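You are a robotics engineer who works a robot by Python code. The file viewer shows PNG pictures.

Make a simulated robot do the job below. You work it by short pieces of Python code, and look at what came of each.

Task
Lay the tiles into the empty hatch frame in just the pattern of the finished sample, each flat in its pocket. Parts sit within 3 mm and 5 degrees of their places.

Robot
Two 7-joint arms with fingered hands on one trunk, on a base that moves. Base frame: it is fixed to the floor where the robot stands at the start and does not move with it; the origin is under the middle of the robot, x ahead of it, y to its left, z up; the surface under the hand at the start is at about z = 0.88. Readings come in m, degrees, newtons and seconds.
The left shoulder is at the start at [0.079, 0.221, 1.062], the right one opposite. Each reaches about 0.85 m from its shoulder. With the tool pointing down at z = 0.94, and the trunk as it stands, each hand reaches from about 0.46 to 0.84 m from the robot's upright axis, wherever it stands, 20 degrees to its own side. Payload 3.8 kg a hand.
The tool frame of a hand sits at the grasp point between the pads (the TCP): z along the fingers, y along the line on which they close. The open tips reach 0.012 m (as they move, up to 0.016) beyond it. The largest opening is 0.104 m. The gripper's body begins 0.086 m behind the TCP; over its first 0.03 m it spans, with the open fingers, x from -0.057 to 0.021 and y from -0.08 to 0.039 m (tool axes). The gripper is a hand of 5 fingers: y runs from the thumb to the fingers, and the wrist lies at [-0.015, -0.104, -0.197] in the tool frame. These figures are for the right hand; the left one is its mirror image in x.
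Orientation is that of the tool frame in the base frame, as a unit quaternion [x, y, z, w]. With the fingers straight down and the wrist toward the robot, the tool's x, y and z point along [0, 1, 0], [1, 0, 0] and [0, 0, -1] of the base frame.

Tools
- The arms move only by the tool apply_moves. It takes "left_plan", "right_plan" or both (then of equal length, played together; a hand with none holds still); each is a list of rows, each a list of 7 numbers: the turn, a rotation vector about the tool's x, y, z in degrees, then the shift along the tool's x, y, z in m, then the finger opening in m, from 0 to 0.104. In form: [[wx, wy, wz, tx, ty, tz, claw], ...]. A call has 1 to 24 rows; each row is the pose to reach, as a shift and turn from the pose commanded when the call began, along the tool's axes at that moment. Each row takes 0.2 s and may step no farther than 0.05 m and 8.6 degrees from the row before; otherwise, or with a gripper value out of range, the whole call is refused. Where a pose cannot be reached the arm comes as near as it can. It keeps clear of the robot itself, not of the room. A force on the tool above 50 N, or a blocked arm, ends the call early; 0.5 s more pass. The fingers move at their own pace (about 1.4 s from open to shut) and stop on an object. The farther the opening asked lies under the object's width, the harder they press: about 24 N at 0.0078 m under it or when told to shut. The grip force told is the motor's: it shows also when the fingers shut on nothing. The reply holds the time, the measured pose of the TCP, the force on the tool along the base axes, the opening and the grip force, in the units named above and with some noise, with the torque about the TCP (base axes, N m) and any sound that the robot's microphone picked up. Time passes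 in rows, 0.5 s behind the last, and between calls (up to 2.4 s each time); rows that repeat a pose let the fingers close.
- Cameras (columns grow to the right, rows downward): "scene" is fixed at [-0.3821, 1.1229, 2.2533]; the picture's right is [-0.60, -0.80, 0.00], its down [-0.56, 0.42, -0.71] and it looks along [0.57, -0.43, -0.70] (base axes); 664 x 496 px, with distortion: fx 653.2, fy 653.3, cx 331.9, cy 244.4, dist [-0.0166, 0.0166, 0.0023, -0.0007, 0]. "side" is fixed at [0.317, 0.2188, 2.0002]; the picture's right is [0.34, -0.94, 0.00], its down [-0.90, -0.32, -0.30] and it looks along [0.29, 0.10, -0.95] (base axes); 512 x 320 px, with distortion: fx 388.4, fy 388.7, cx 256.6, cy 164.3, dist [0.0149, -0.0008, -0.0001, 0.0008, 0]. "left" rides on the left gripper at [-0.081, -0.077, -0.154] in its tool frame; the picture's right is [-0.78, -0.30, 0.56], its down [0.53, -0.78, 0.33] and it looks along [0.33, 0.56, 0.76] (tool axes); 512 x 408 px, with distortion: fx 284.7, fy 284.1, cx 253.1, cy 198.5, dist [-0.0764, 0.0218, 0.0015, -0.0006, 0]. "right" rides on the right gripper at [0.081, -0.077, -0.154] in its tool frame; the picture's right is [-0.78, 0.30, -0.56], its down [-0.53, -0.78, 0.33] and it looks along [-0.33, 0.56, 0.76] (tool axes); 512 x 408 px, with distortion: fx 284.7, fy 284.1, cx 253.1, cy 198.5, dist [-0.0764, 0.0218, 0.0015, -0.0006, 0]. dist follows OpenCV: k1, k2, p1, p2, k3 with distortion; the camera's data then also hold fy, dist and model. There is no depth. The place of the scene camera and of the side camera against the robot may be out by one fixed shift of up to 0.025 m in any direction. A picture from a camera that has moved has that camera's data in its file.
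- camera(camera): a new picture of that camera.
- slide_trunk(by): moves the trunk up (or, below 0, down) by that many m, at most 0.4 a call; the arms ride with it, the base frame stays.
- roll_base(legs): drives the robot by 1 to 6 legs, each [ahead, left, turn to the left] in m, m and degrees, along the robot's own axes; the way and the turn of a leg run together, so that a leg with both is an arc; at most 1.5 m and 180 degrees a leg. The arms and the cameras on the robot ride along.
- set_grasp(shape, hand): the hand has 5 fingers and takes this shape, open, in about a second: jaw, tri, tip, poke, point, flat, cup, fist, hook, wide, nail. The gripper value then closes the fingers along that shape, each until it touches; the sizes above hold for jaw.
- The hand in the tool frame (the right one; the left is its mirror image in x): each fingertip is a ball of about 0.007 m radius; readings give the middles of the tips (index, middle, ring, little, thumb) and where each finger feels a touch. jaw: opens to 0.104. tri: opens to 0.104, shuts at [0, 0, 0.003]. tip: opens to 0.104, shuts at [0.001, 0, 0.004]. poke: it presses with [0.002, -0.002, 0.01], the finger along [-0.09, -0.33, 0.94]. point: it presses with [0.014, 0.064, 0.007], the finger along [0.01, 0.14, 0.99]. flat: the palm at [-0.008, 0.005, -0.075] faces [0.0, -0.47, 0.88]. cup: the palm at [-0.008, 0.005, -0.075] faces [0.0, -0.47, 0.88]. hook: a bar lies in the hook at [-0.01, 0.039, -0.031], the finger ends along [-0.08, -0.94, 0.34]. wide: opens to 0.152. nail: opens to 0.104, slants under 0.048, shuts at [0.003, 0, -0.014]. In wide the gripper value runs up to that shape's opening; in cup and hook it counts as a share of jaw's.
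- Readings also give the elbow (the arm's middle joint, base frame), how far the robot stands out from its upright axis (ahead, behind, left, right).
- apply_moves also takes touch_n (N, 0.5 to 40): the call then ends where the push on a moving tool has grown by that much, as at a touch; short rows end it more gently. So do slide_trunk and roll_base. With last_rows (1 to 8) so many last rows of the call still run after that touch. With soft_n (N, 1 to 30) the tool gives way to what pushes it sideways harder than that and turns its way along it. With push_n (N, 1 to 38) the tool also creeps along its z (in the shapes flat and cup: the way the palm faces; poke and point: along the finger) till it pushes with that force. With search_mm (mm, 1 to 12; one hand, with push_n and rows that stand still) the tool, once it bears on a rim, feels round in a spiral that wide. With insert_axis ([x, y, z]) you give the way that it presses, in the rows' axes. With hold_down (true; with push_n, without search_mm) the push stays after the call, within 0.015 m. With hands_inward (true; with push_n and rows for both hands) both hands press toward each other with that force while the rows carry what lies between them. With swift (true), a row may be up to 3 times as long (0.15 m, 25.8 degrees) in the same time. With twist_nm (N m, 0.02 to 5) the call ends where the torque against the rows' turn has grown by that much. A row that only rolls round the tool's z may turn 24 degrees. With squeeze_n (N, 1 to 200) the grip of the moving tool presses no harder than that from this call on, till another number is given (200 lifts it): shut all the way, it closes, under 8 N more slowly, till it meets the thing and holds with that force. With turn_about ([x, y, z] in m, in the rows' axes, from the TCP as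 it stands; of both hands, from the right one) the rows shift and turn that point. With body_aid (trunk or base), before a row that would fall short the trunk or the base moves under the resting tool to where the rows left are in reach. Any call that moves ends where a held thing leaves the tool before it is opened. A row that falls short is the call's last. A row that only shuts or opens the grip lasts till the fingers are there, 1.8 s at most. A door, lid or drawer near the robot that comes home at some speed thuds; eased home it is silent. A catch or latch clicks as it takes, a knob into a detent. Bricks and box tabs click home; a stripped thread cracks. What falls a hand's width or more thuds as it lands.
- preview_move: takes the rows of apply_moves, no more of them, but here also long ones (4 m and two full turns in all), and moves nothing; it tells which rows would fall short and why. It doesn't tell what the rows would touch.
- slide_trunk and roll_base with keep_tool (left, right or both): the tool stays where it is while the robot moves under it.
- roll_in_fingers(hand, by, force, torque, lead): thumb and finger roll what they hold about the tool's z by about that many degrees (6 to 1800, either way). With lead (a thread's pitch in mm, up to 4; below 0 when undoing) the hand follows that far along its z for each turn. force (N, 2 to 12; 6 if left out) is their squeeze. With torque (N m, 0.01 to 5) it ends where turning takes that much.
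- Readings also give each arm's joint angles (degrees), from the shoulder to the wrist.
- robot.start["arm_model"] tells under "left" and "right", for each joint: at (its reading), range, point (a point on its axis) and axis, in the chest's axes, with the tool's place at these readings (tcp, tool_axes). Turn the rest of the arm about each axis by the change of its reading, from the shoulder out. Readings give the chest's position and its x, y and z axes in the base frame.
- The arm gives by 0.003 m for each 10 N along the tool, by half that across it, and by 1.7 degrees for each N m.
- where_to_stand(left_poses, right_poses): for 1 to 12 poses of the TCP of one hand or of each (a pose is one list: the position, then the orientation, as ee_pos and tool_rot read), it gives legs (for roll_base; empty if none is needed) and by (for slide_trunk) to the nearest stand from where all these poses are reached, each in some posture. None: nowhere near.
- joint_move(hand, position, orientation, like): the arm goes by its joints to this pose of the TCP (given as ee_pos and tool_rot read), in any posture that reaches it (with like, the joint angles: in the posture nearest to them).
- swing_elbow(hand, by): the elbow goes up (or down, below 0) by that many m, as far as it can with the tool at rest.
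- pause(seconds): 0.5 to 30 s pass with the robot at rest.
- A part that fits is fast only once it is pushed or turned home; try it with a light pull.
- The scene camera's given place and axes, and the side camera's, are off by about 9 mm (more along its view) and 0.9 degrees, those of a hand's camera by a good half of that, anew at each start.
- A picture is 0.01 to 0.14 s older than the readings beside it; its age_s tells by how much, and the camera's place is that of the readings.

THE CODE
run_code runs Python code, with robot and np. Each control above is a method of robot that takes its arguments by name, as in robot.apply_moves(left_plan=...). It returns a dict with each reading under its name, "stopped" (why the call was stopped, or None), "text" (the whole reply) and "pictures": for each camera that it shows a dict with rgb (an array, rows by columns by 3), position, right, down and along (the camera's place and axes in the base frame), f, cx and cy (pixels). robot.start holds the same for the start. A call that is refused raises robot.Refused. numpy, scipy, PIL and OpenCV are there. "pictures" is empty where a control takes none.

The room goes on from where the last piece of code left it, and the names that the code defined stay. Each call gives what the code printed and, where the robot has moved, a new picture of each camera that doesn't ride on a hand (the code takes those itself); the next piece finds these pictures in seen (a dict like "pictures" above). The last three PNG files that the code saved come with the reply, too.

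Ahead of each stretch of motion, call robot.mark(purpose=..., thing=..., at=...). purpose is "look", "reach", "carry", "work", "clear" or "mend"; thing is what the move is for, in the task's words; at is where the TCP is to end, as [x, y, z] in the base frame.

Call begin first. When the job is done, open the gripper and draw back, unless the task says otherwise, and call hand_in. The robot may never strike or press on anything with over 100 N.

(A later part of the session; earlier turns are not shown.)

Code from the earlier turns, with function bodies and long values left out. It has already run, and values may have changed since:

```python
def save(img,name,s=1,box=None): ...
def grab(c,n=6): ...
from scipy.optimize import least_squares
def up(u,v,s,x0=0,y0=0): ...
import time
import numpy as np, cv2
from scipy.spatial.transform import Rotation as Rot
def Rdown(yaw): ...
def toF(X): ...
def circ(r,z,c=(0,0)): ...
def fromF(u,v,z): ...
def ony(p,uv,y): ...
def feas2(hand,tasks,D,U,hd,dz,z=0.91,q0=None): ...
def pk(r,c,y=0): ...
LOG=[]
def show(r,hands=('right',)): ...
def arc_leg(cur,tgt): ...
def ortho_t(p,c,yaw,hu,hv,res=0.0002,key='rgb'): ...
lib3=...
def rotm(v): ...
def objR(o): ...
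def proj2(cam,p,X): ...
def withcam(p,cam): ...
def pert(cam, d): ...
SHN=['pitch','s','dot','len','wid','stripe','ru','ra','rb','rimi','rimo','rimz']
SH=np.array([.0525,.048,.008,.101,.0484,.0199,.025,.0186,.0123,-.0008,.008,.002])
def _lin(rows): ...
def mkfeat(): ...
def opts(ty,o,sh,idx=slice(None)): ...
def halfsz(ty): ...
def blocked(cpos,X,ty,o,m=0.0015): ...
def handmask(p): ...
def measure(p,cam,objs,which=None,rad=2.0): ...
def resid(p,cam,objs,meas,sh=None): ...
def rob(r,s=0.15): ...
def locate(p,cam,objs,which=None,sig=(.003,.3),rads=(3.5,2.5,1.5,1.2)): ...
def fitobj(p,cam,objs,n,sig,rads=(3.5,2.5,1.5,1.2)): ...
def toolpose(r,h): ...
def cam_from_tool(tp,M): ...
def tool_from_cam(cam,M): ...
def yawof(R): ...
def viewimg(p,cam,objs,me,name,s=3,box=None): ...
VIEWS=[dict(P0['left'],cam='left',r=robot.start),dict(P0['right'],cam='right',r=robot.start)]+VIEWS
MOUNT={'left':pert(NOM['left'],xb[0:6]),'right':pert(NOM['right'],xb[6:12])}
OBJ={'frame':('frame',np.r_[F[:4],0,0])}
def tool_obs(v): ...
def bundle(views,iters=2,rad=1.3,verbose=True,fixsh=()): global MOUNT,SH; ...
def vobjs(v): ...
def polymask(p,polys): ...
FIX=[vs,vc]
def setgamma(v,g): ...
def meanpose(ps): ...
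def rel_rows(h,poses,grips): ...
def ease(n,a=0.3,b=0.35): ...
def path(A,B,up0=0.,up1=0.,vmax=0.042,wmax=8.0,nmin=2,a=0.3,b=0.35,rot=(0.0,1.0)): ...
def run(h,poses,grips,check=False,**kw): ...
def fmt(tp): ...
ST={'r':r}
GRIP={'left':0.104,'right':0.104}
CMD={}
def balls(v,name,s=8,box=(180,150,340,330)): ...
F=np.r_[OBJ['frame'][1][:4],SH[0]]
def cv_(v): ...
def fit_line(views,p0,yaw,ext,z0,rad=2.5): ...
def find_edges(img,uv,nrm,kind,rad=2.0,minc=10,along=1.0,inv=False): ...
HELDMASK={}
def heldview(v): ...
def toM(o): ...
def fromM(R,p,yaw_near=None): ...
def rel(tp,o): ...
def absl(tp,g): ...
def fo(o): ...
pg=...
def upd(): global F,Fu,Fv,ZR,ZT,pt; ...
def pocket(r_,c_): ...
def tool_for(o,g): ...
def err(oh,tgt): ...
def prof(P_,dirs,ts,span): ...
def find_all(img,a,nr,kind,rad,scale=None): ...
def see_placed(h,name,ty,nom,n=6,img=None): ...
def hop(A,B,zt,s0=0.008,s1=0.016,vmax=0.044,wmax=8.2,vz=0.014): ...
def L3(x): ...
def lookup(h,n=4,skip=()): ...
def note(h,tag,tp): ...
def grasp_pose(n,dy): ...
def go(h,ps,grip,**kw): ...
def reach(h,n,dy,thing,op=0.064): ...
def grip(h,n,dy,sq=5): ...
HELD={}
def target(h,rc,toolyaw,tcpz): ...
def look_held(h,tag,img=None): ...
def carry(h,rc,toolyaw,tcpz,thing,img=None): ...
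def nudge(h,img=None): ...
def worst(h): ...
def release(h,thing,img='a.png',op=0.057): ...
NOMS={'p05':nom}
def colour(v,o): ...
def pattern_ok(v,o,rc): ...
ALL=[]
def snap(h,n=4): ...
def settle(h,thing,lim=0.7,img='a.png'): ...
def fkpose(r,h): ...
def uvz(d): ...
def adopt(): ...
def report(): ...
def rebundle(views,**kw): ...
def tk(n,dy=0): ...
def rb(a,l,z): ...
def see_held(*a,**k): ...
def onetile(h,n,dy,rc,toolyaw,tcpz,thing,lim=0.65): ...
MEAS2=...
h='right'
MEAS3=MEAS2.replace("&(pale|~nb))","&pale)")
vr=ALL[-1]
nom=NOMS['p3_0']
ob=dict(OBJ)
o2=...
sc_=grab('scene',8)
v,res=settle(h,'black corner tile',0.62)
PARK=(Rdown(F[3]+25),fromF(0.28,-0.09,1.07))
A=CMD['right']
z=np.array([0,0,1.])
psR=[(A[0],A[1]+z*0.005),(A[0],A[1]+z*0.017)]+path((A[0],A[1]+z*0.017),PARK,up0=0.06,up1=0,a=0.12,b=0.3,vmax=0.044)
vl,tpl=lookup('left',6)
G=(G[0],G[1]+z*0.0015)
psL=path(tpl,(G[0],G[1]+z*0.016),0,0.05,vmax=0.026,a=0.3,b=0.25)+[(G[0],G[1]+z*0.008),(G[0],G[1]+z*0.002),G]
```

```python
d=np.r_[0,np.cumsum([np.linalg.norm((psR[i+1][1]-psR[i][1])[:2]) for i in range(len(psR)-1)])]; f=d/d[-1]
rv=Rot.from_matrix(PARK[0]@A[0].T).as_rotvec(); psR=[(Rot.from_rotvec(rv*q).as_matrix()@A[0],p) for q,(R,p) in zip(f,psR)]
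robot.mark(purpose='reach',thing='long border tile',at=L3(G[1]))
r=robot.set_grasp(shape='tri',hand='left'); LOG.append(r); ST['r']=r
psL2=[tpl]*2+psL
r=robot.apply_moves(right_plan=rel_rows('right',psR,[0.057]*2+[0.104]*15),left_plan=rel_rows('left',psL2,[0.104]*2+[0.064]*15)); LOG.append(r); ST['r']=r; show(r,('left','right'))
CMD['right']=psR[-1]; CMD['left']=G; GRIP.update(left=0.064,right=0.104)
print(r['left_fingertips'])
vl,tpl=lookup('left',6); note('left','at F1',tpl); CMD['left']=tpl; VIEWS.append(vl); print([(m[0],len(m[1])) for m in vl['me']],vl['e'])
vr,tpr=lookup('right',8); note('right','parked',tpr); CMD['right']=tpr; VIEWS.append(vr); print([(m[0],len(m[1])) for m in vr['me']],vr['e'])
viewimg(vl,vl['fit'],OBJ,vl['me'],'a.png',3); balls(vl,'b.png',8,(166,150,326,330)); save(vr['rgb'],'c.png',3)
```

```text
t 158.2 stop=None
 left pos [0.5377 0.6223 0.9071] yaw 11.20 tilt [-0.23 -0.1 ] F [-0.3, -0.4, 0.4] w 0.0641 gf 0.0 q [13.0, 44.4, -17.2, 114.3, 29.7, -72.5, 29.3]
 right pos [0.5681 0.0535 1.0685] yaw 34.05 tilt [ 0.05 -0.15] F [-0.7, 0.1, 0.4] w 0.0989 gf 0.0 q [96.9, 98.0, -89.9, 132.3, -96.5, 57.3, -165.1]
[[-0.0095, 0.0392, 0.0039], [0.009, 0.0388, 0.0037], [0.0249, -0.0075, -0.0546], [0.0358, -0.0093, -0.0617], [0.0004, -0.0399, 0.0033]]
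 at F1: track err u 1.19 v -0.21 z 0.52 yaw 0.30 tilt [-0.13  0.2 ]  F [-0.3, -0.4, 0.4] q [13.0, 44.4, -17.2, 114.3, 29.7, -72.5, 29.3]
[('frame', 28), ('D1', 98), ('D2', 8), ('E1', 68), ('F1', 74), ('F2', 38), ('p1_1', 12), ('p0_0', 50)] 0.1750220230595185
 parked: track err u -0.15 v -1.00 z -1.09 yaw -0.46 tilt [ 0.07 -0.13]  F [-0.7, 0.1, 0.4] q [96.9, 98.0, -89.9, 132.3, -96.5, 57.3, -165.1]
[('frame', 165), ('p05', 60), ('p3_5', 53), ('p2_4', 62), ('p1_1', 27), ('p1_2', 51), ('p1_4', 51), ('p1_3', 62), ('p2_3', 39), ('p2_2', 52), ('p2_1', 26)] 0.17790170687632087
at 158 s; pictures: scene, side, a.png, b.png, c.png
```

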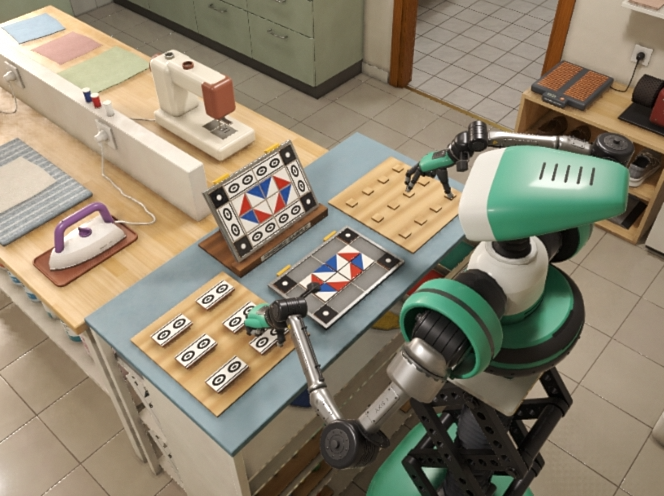

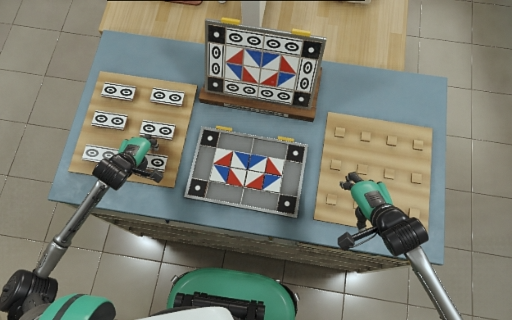

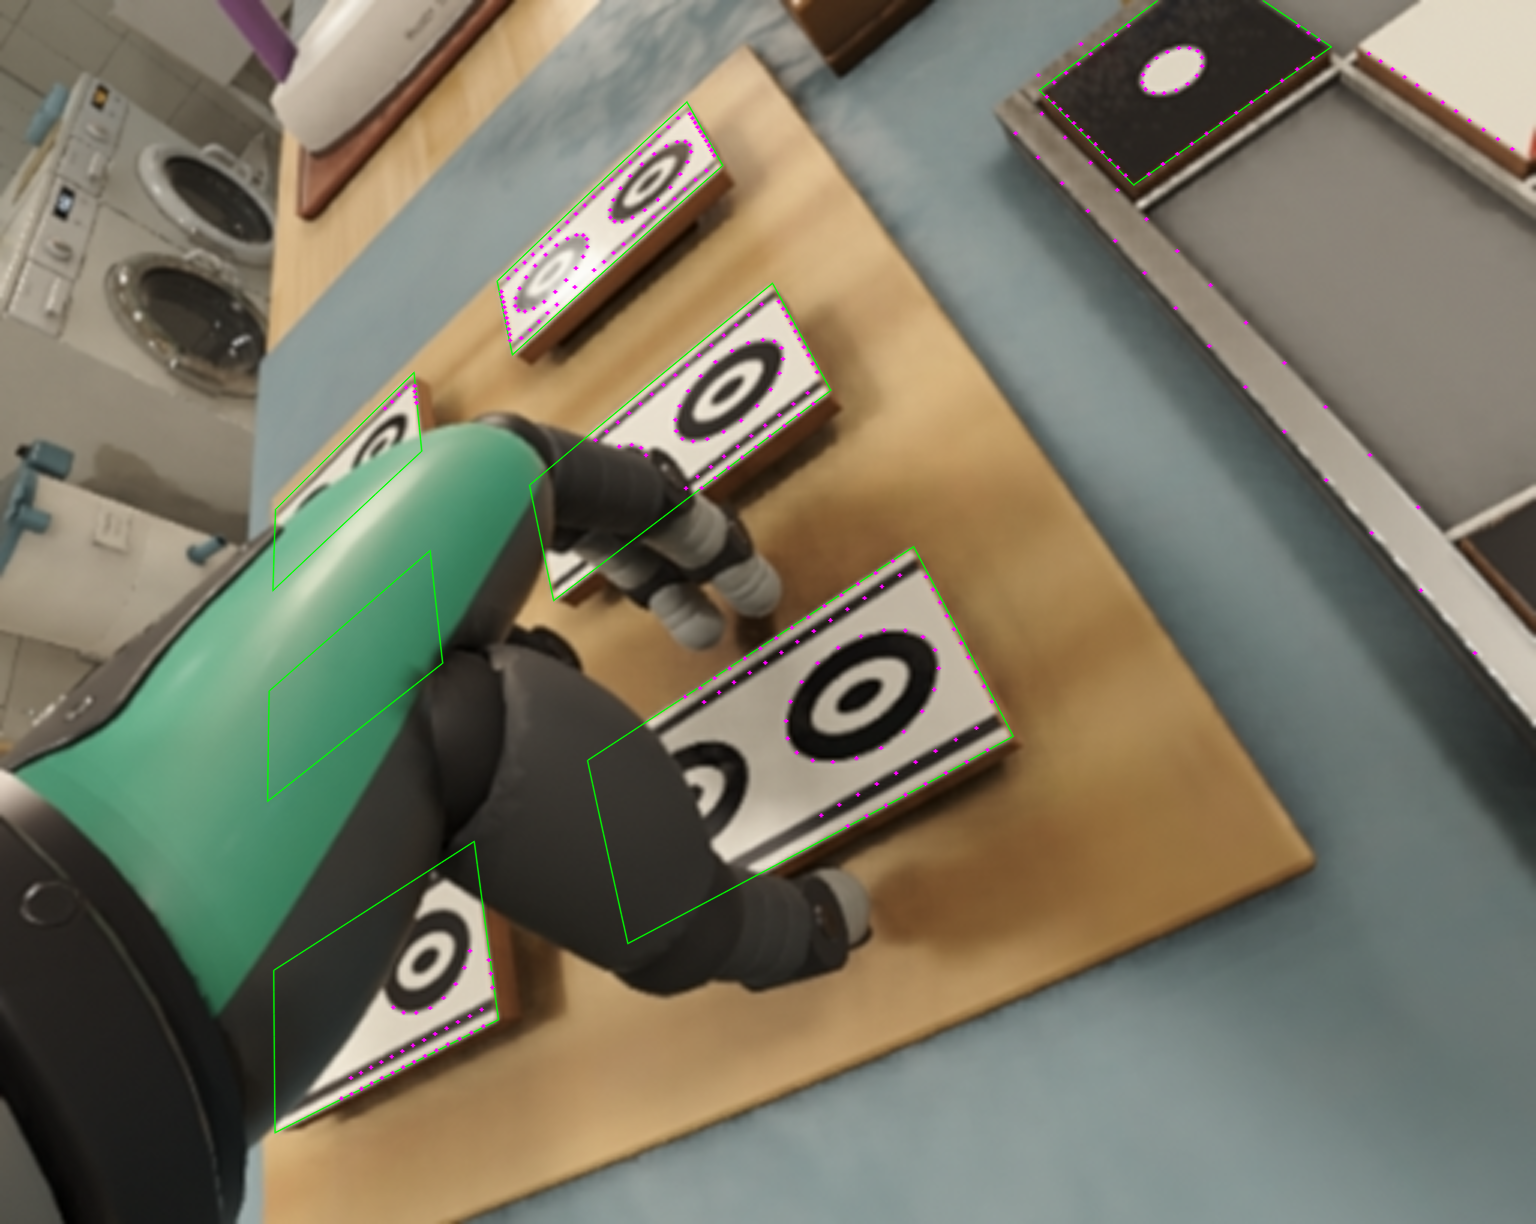

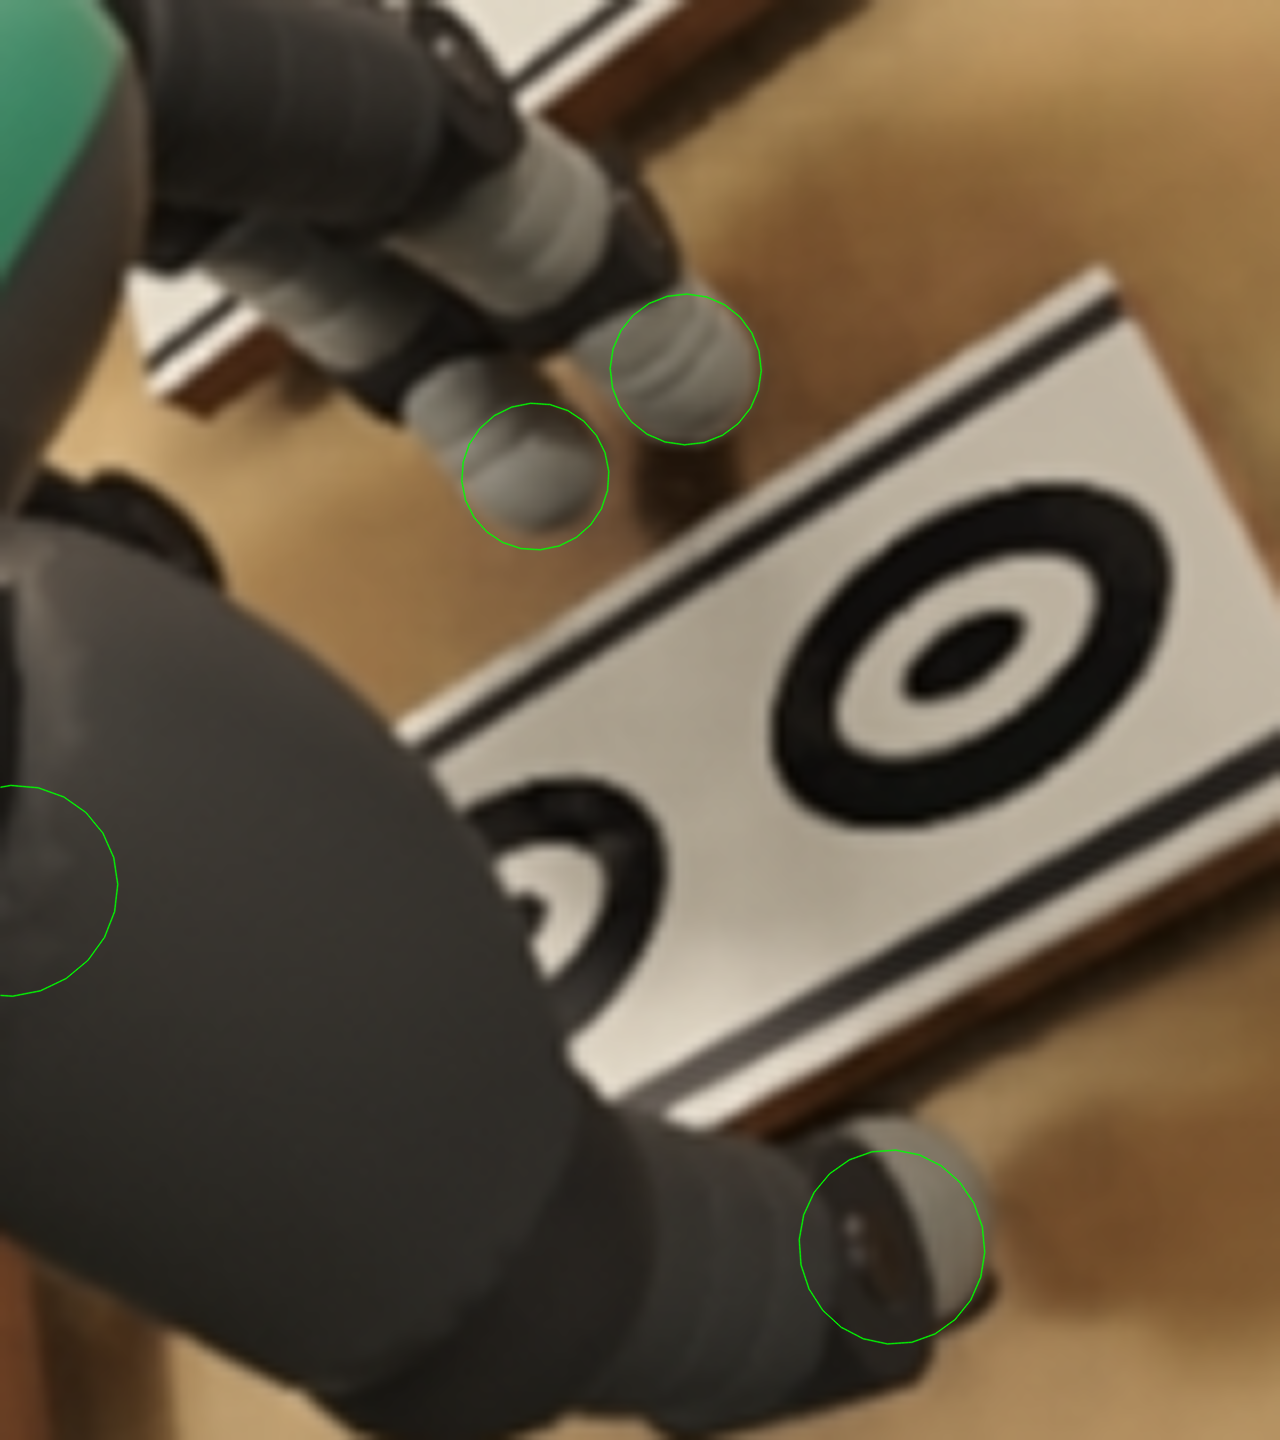

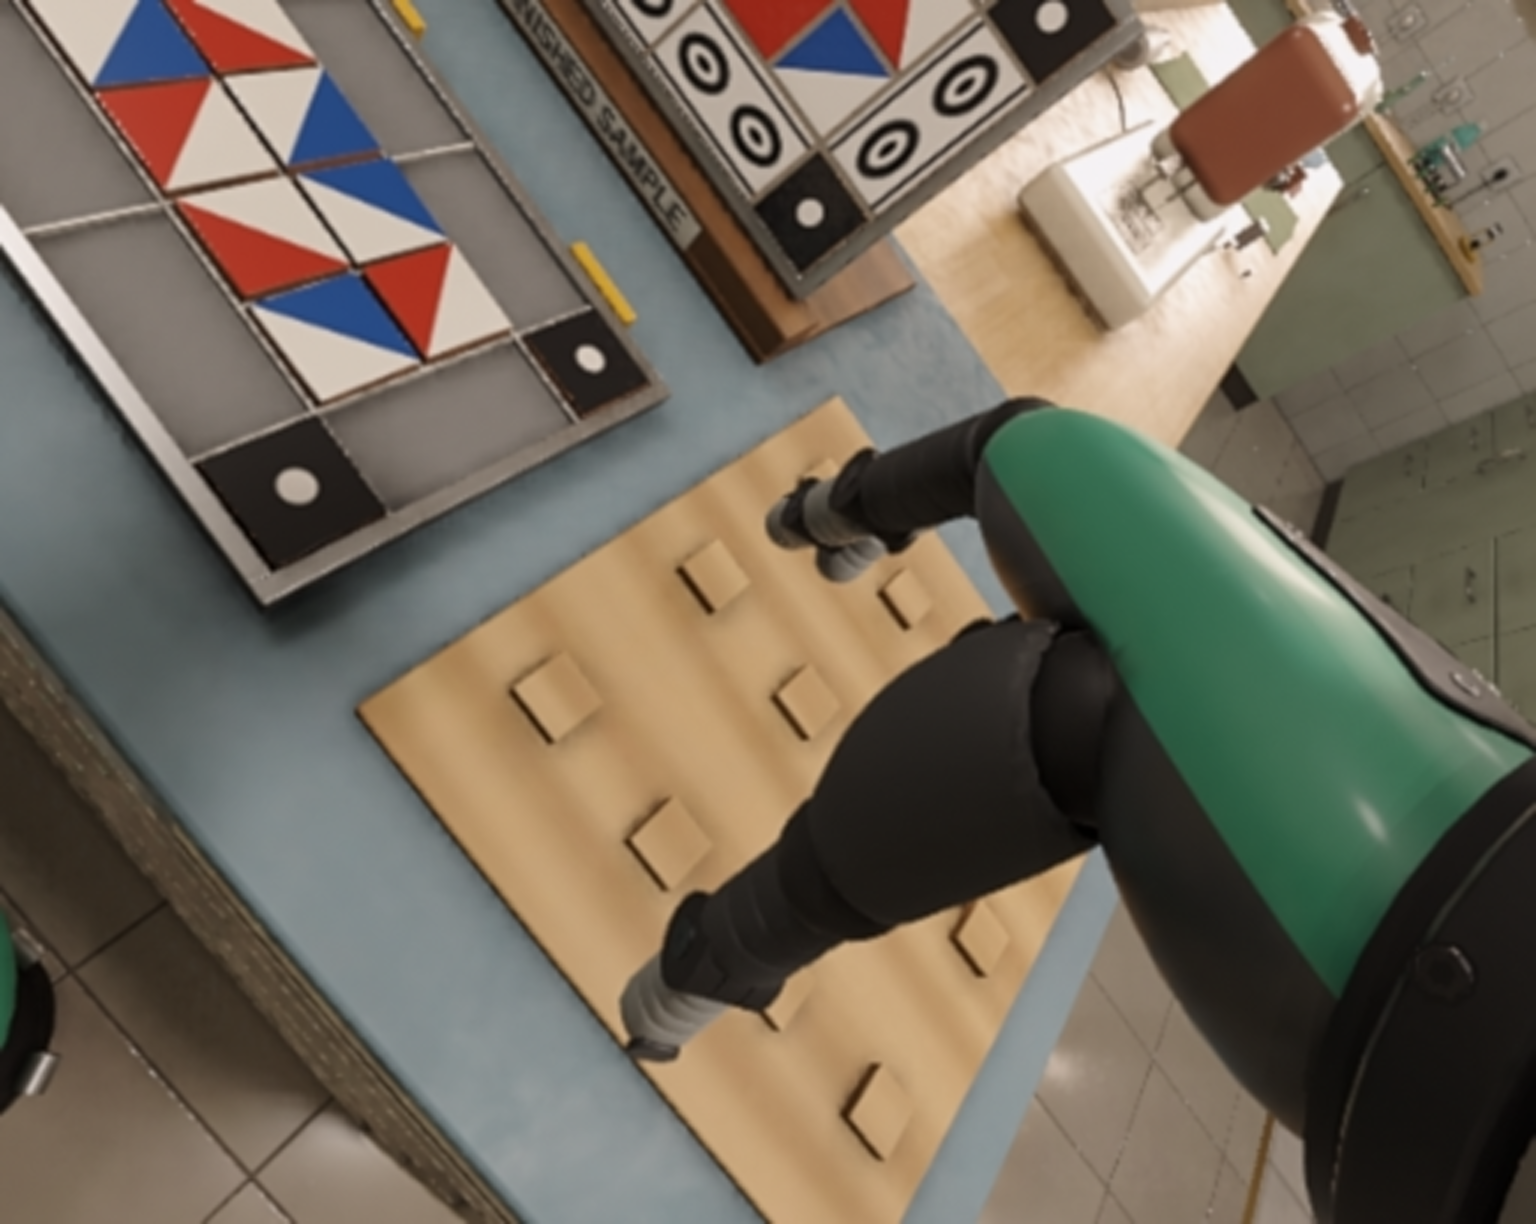

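```python
SHN=SHN+['stw','ia','ib','ca','cb']; SH=np.r_[SH,0.00145,0.0125,0.0073,0.0058,0.0026]; SH[SHN.index('wid')]=0.0477
srcF=lib3[lib3.index('def mkfeat'):lib3.index('FE=mkfeat()')].replace("    Fe['l']=_lin(rows)","""    for sg in (1,-1):
        for t in np.linspace(-.46,.46,20):
            for s2 in (1,-1): rows.append(({'len':(t,0,0),'stripe':(0,sg,0),'stw':(0,s2,0)},(1,0,0),6))
        for a in np.arange(16)*np.pi/8: rows.append(({'ru':(sg,0,0),'ia':(np.cos(a),0,0),'ib':(0,np.sin(a),0)},(-12.5*np.sin(a),7.3*np.cos(a),0),6))
        for a in np.arange(8)*np.pi/4: rows.append(({'ru':(sg,0,0),'ca':(np.cos(a),0,0),'cb':(0,np.sin(a),0)},(-5.8*np.sin(a),2.6*np.cos(a),0),6))
    Fe['l']=_lin(rows)"""); exec(srcF); FE=mkfeat()
MEAS4=MEAS3.replace("ok&=~((kind==5)&(scale<0.8));","ok&=~((kind==5)&(scale<1.0)); ok&=~((kind==6)&(scale<1.0)); ok&=~((kind==2)&(scale>=1.0));"); exec(MEAS4)
def halfsz(ty): return np.array([0.0498 if ty=='l' else 0.0238,0.0238])
TH=0.0085
import pickle
for vv in VIEWS:
    if 'static' not in vv: print('no static')
adopt(); t0=time.time()
sub=[vv for vv in VIEWS if vv['cam']=='left' or any(n=='frame' for n,*_ in measure(vv,vv['fit'],vobjs(vv),['frame'],1.5))]+[VIEWS[6],VIEWS[7]]
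print(len(VIEWS),len(sub))
rebundle(sub+FIX,iters=2); print(time.time()-t0)
```

```text
44 34
cost 2657.7 {'pitch': (51.97, 0.03), 's': (47.67, 0.03), 'dot': (6.87, 0.02), 'len': (99.61, 0.09), 'wid': (47.78, 0.06), 'stripe': (19.76, 0.02), 'ru': (25.06, 0.03), 'ra': (19.19, 0.03), 'rb': (12.68, 0.03), 'rimi': (-0.47, 0.03), 'rimo': (7.59, 0.03), 'rimz': (1.64, 0.06), 'stw': (1.7, 0.02), 'ia': (11.92, 0.04), 'ib': (6.21, 0.04), 'ca': (6.08, 0.05), 'cb': (3.12, 0.05)}
frame [0.6114 0.3454 0.8936 9.4889] [0.0002 0.0002 0.0004 0.0375] ztop 0.9055637840559116
left [-0.0793 -0.0793 -0.1563] [0.0005 0.0004 0.0005 0.0419 0.0407 0.044 ] [ 0.2184 -0.309  -0.1687]
right [ 0.0784 -0.0815 -0.1538] [0.0003 0.0002 0.0003 0.026  0.0211 0.0317] [ 0.0924 -0.1349  0.0371]
[0.089, 0.089, 0.127, 0.075, 0.109, 0.103, 0.091, 0.119, 0.173, 0.136, 0.158, 0.182, 0.194, 0.174, 0.174, 0.183, 0.19, 0.174, 0.158, 0.14, 0.156, 0.085, 0.118, 0.131, 0.187, 0.08, 0.091, 0.119, 0.12, 0.113, 0.091, 0.121, 0.141, 0.154, 0.121, 0.136]
p05 du 0.68 dv -0.76 dz 5.06 dyaw 0.33 tilt [0. 0.]
p3_5 du 0.64 dv 0.25 dz 5.06 dyaw 0.76 tilt [0. 0.]
p2_4 du 0.50 dv 0.11 dz 5.06 dyaw 1.14 tilt [0. 0.]
p1_1 du -0.55 dv -0.71 dz 5.06 dyaw -0.23 tilt [0. 0.]
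p1_2 du -0.67 dv -0.55 dz 5.06 dyaw 0.01 tilt [0. 0.]
p1_4 du -0.44 dv 0.32 dz 5.06 dyaw -0.18 tilt [0. 0.]
p1_3 du 0.32 dv -0.05 dz 5.06 dyaw -0.67 tilt [0. 0.]
p2_3 du 0.27 dv 0.69 dz 5.06 dyaw 0.54 tilt [0. 0.]
p2_2 du 0.10 dv -0.83 dz 5.06 dyaw 0.36 tilt [0. 0.]
p2_1 du 0.66 dv 0.10 dz 5.06 dyaw -0.11 tilt [0. 0.]
p3_0 du -0.44 dv -1.24 dz 5.06 dyaw -0.41 tilt [0. 0.]
p0_0 du 0.92 dv -0.68 dz 5.06 dyaw -0.42 tilt [0. 0.]
43.09866213798523
at 158 s; pictures: none, as the robot has not moved
```

```python
def multifit(n,views,sig=(.002,.002,.003,2,4,4),start=None):
    ty,o0=OBJ[n]; o0=o0 if start is None else start; sig=np.array(sig); d=np.zeros(6)
    for rad in (2.0,1.5,1.2):
        MEs=[]
        for vv in views:
            ob=vobjs(vv)
            if n not in ob: continue
            ob[n]=(ty,o0+d); me=measure(vv,vv['fit'],ob,[n],rad)
            if me and len(me[0][1])>=8: MEs.append((vv,me))
        s=least_squares(lambda x:np.r_[np.concatenate([rob(resid(vv,vv['fit'],{n:(ty,o0+x)},me),0.15)*0.5 for vv,me in MEs]),x/sig],d,x_scale=sig); d=s.x
    return o0+d,len(MEs),np.sqrt(np.diag(np.linalg.inv(s.jac.T@s.jac)))
def flatness(views):
    for n in [k for k in OBJ if k.startswith('p')]:
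        rc=(0,5) if n=='p05' else tuple(float(a) for a in n[1:].split('_'))
        o,k,sd=multifit(n,views); nom=np.r_[pocket(*rc)[:2],ZR,F[3]+90*np.round((o[3]-F[3])/90),0,0]
        print('%-7s'%n,err(o,nom),'views',k,'sd z %.2f tilt %.2f'%(sd[2]*1e3,sd[4:].max()))
sc_=grab('scene',8); sc_.update(cam='scene',fit=FIX[1]['fit'],raw=sc_['rgbf'].astype(np.float32),static=[k for k in OBJ]); setgamma(sc_,2.2); sc_['mask']=polymask(sc_,[[(240,295),(325,275),(325,300),(310,330),(330,400),(240,400)]])
sd_=grab('side',8); sd_.update(cam='side',fit=FIX[0]['fit'],raw=sd_['rgbf'].astype(np.float32),static=[k for k in OBJ]); setgamma(sd_,2.2); sd_['mask']=polymask(sd_,[[(80,130),(170,130),(170,200),(80,200)]])
flatness(sub+[sc_,sd_])
m=polymask(vl,[[np.round(np.array([511,4])+np.array([-1,1])*up(a,b,8,180,150)) for a,b in pg]]); HELDMASK['left']=cv2.dilate(m,cv2.getStructuringElement(cv2.MORPH_ELLIPSE,(9,9)))
h='left'; CMD[h]=tool_from_cam(vl['fit'],MOUNT[h]); print(fmt(CMD[h]),fmt(grasp_pose('F1',0)))
v=grip(h,'F1',0,sq=6)
viewimg(v,v['fit'],{'t':('l',v['oh'])},v['meh'],'a.png',8,(176,160,356,330))
```

```text
p05     du 0.72 dv -0.80 dz 5.15 dyaw 0.47 tilt [-0.13  0.63] views 12 sd z 0.03 tilt 0.11
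p3_5    du 0.66 dv 0.25 dz 4.97 dyaw 0.79 tilt [ 0.15 -0.07] views 9 sd z 0.04 tilt 0.18
p2_4    du 0.48 dv 0.10 dz 5.10 dyaw 1.12 tilt [0.26 0.02] views 16 sd z 0.03 tilt 0.10
p1_1    du -0.62 dv -0.85 dz 5.15 dyaw 0.07 tilt [0.82 0.49] views 15 sd z 0.04 tilt 0.12
p1_2    du -0.64 dv -0.59 dz 5.01 dyaw -0.13 tilt [0.17 0.56] views 15 sd z 0.04 tilt 0.11
p1_4    du -0.40 dv 0.26 dz 5.11 dyaw -0.19 tilt [0.24 0.16] views 7 sd z 0.05 tilt 0.18
p1_3    du 0.34 dv -0.03 dz 5.14 dyaw -0.69 tilt [-0.4  -0.34] views 8 sd z 0.05 tilt 0.19
p2_3    du 0.39 dv 0.73 dz 4.98 dyaw 0.67 tilt [-0.32  0.32] views 6 sd z 0.07 tilt 0.29
p2_2    du 0.20 dv -0.94 dz 5.21 dyaw 0.33 tilt [-0.26 -0.27] views 4 sd z 0.11 tilt 0.37
p2_1    du 0.50 dv 0.14 dz 4.99 dyaw 0.12 tilt [ 1.2  -0.13] views 4 sd z 0.10 tilt 0.41
p3_0    du -0.30 dv -1.11 dz 4.56 dyaw -0.42 tilt [0.49 0.26] views 3 sd z 0.34 tilt 0.62
p0_0    du 0.96 dv -0.57 dz 4.90 dyaw -0.38 tilt [-0.33  0.13] views 4 sd z 0.14 tilt 0.27
[537.98 622.49 907.3 ] yaw 11.23 tilt [-0.21 -0.11] [537.64 623.86 905.56] yaw 10.87 tilt [0. 0.]
 grip: track err u -0.84 v -0.35 z -0.40 yaw -0.15 tilt [ 0.29 -0.08]  F [0.0, -0.4, 0.1] q [12.4, 44.8, -17.1, 114.3, 29.6, -71.5, 28.8]
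  w 0.0443 gf 6.2 [[-0.0091, 0.0223, 0.004], [0.0081, 0.022, 0.0045], None, None, [-0.0003, -0.0266, 0.0035]] 
  tile moved du 0.04 dv -0.30 dz 0.02 dyaw -0.40 tilt [0.02 0.  ] in tool [-0.88 -1.47 -0.43] n 138 e 0.09
at 160 s; pictures: scene, side, a.png
```

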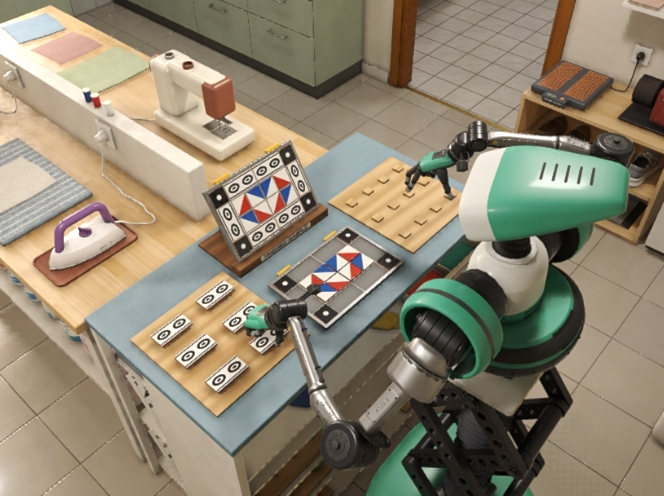

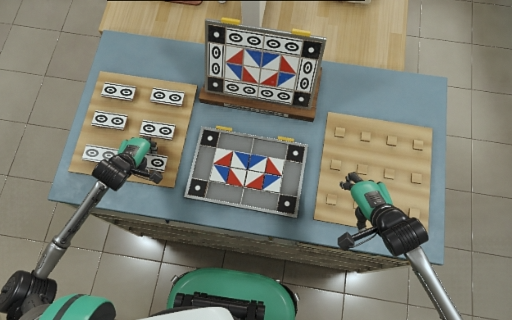

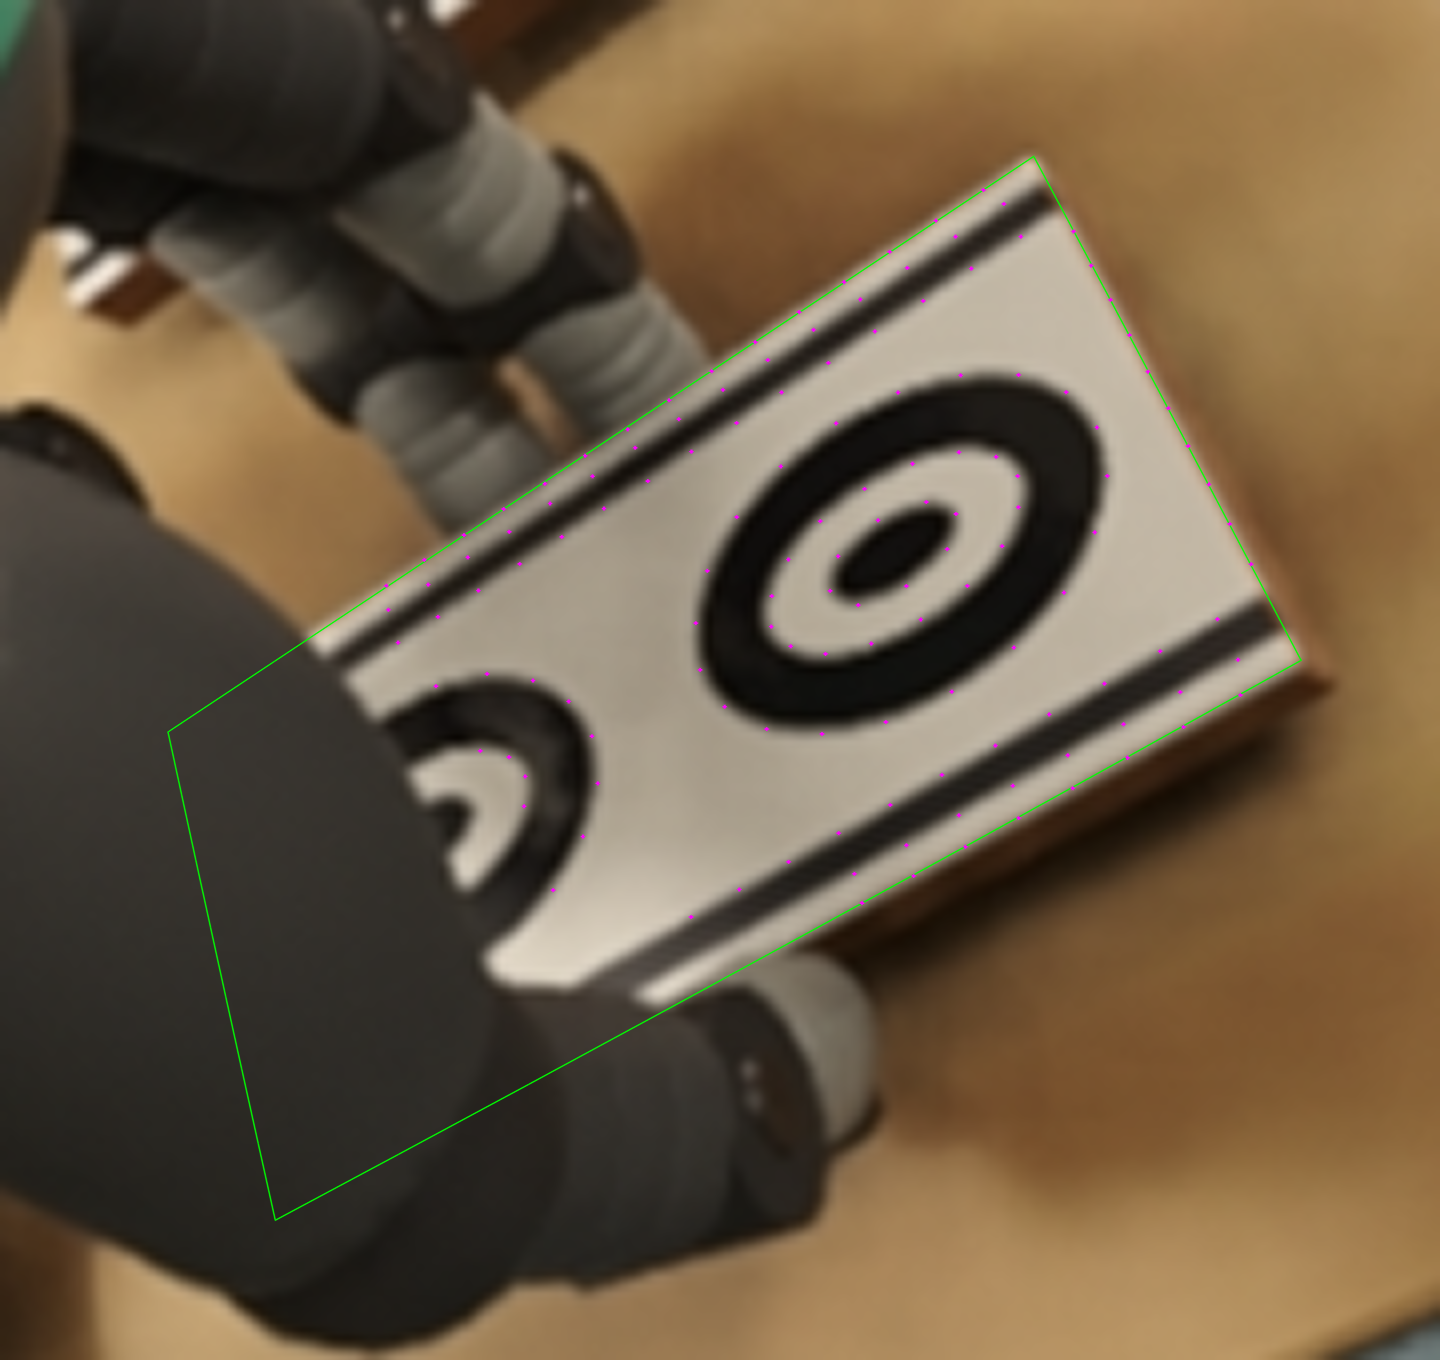

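```python
HS=(.002,.002,.0005,1.5,1.0,1.0)
v=carry('left',(3,3.5),0,0.0178,'long border tile',img='b.png')
```

```text
seen [('frame', 143), ('p05', 42), ('p3_5', 41), ('p2_4', 38), ('p1_4', 64), ('p1_3', 25), ('p3_0', 16)] e 0.19 sd [0.35 0.18 0.17 0.04 0.08 0.03] held n 139 e 0.08 in tool [-1.01 -1.71 -0.44] [-0.03 -1.26  0.04]
 over pocket (14 rows): track err u -0.68 v -0.71 z 1.12 yaw -0.09 tilt [-0.28 -0.23]  F [0.8, 0.4, -1.2] q [33.2, 6.7, -59.0, 106.6, -1.7, -96.0, 57.0]
  -> du -0.55 dv -0.95 dz 5.13 dyaw -0.14 tilt [ 0.22 -1.58]  tcp over rib 22.93
at 163 s; pictures: scene, side, b.png
```

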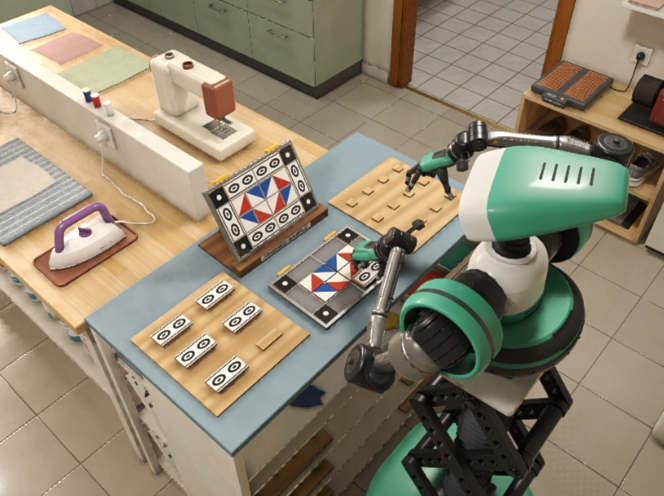

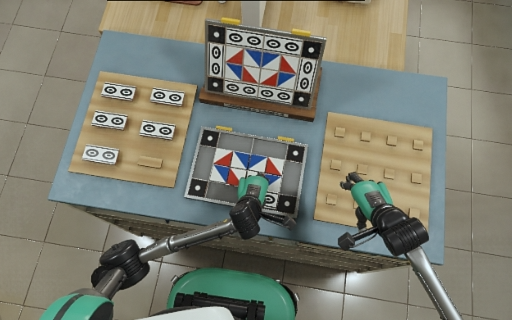

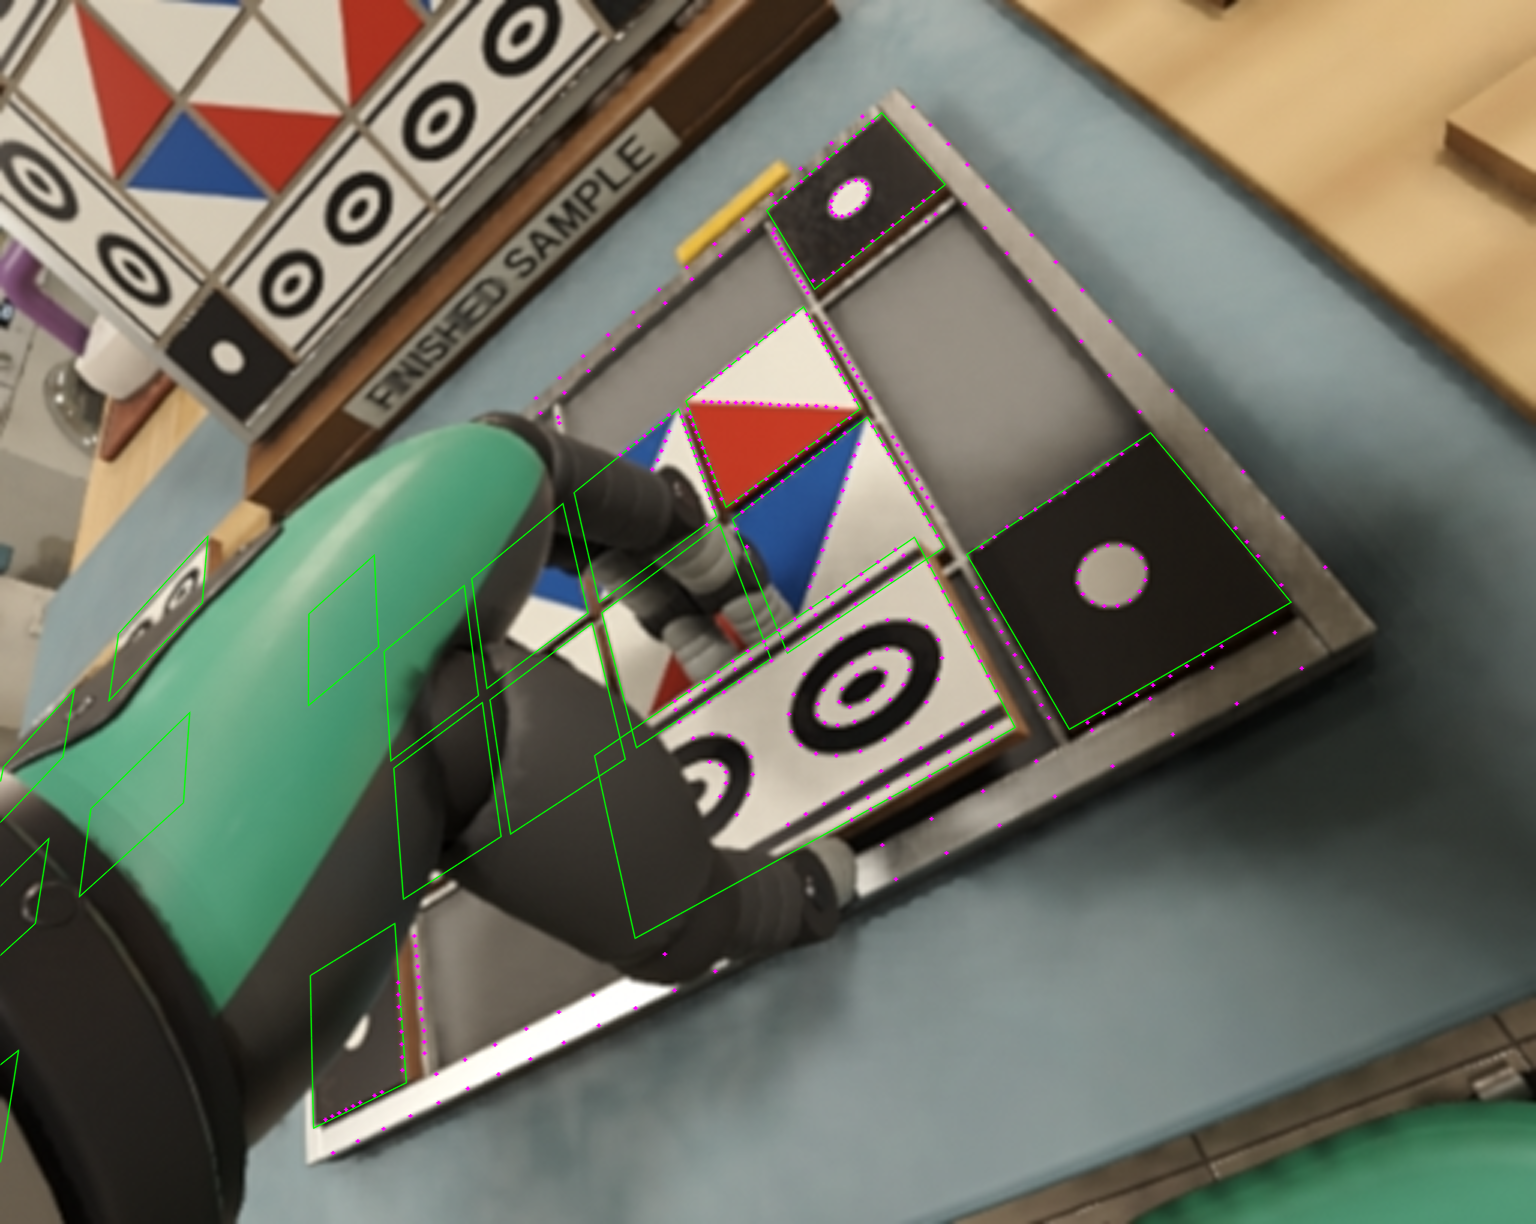

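```python
HELD['left']['tgt'][2]+=0.0003
v,res=settle('left','long border tile',0.62)
```

```text
seen [('frame', 142), ('p05', 42), ('p3_5', 38), ('p2_4', 41), ('p1_4', 64), ('p1_3', 24), ('p3_0', 15)] e 0.17 sd [0.32 0.17 0.17 0.04 0.07 0.02] held n 139 e 0.08 in tool [-1.02 -1.71 -0.45] [-0.   -1.29  0.05]
 nudged: track err u -0.18 v -0.01 z -0.33 yaw -0.14 tilt [0.16 0.21]  F [0.0, 0.6, -1.1] q [33.8, 5.9, -59.8, 104.9, -2.2, -96.7, 56.6]
  -> du -0.18 dv -0.02 dz -0.32 dyaw -0.15 tilt [-0.2   0.17]  tcp over rib 17.80
  worst corner 0.26
 open: F [-0.8, 0.8, -0.3] None None
 placed du -0.15 dv 0.02 dz 0.06 dyaw 0.51 tilt [0.25 0.28] n 133 e 0.06
 placed du -0.14 dv 0.06 dz 0.00 dyaw 0.36 tilt [0. 0.] n 133 e 0.08
at 165 s; pictures: scene, side, a.png
```

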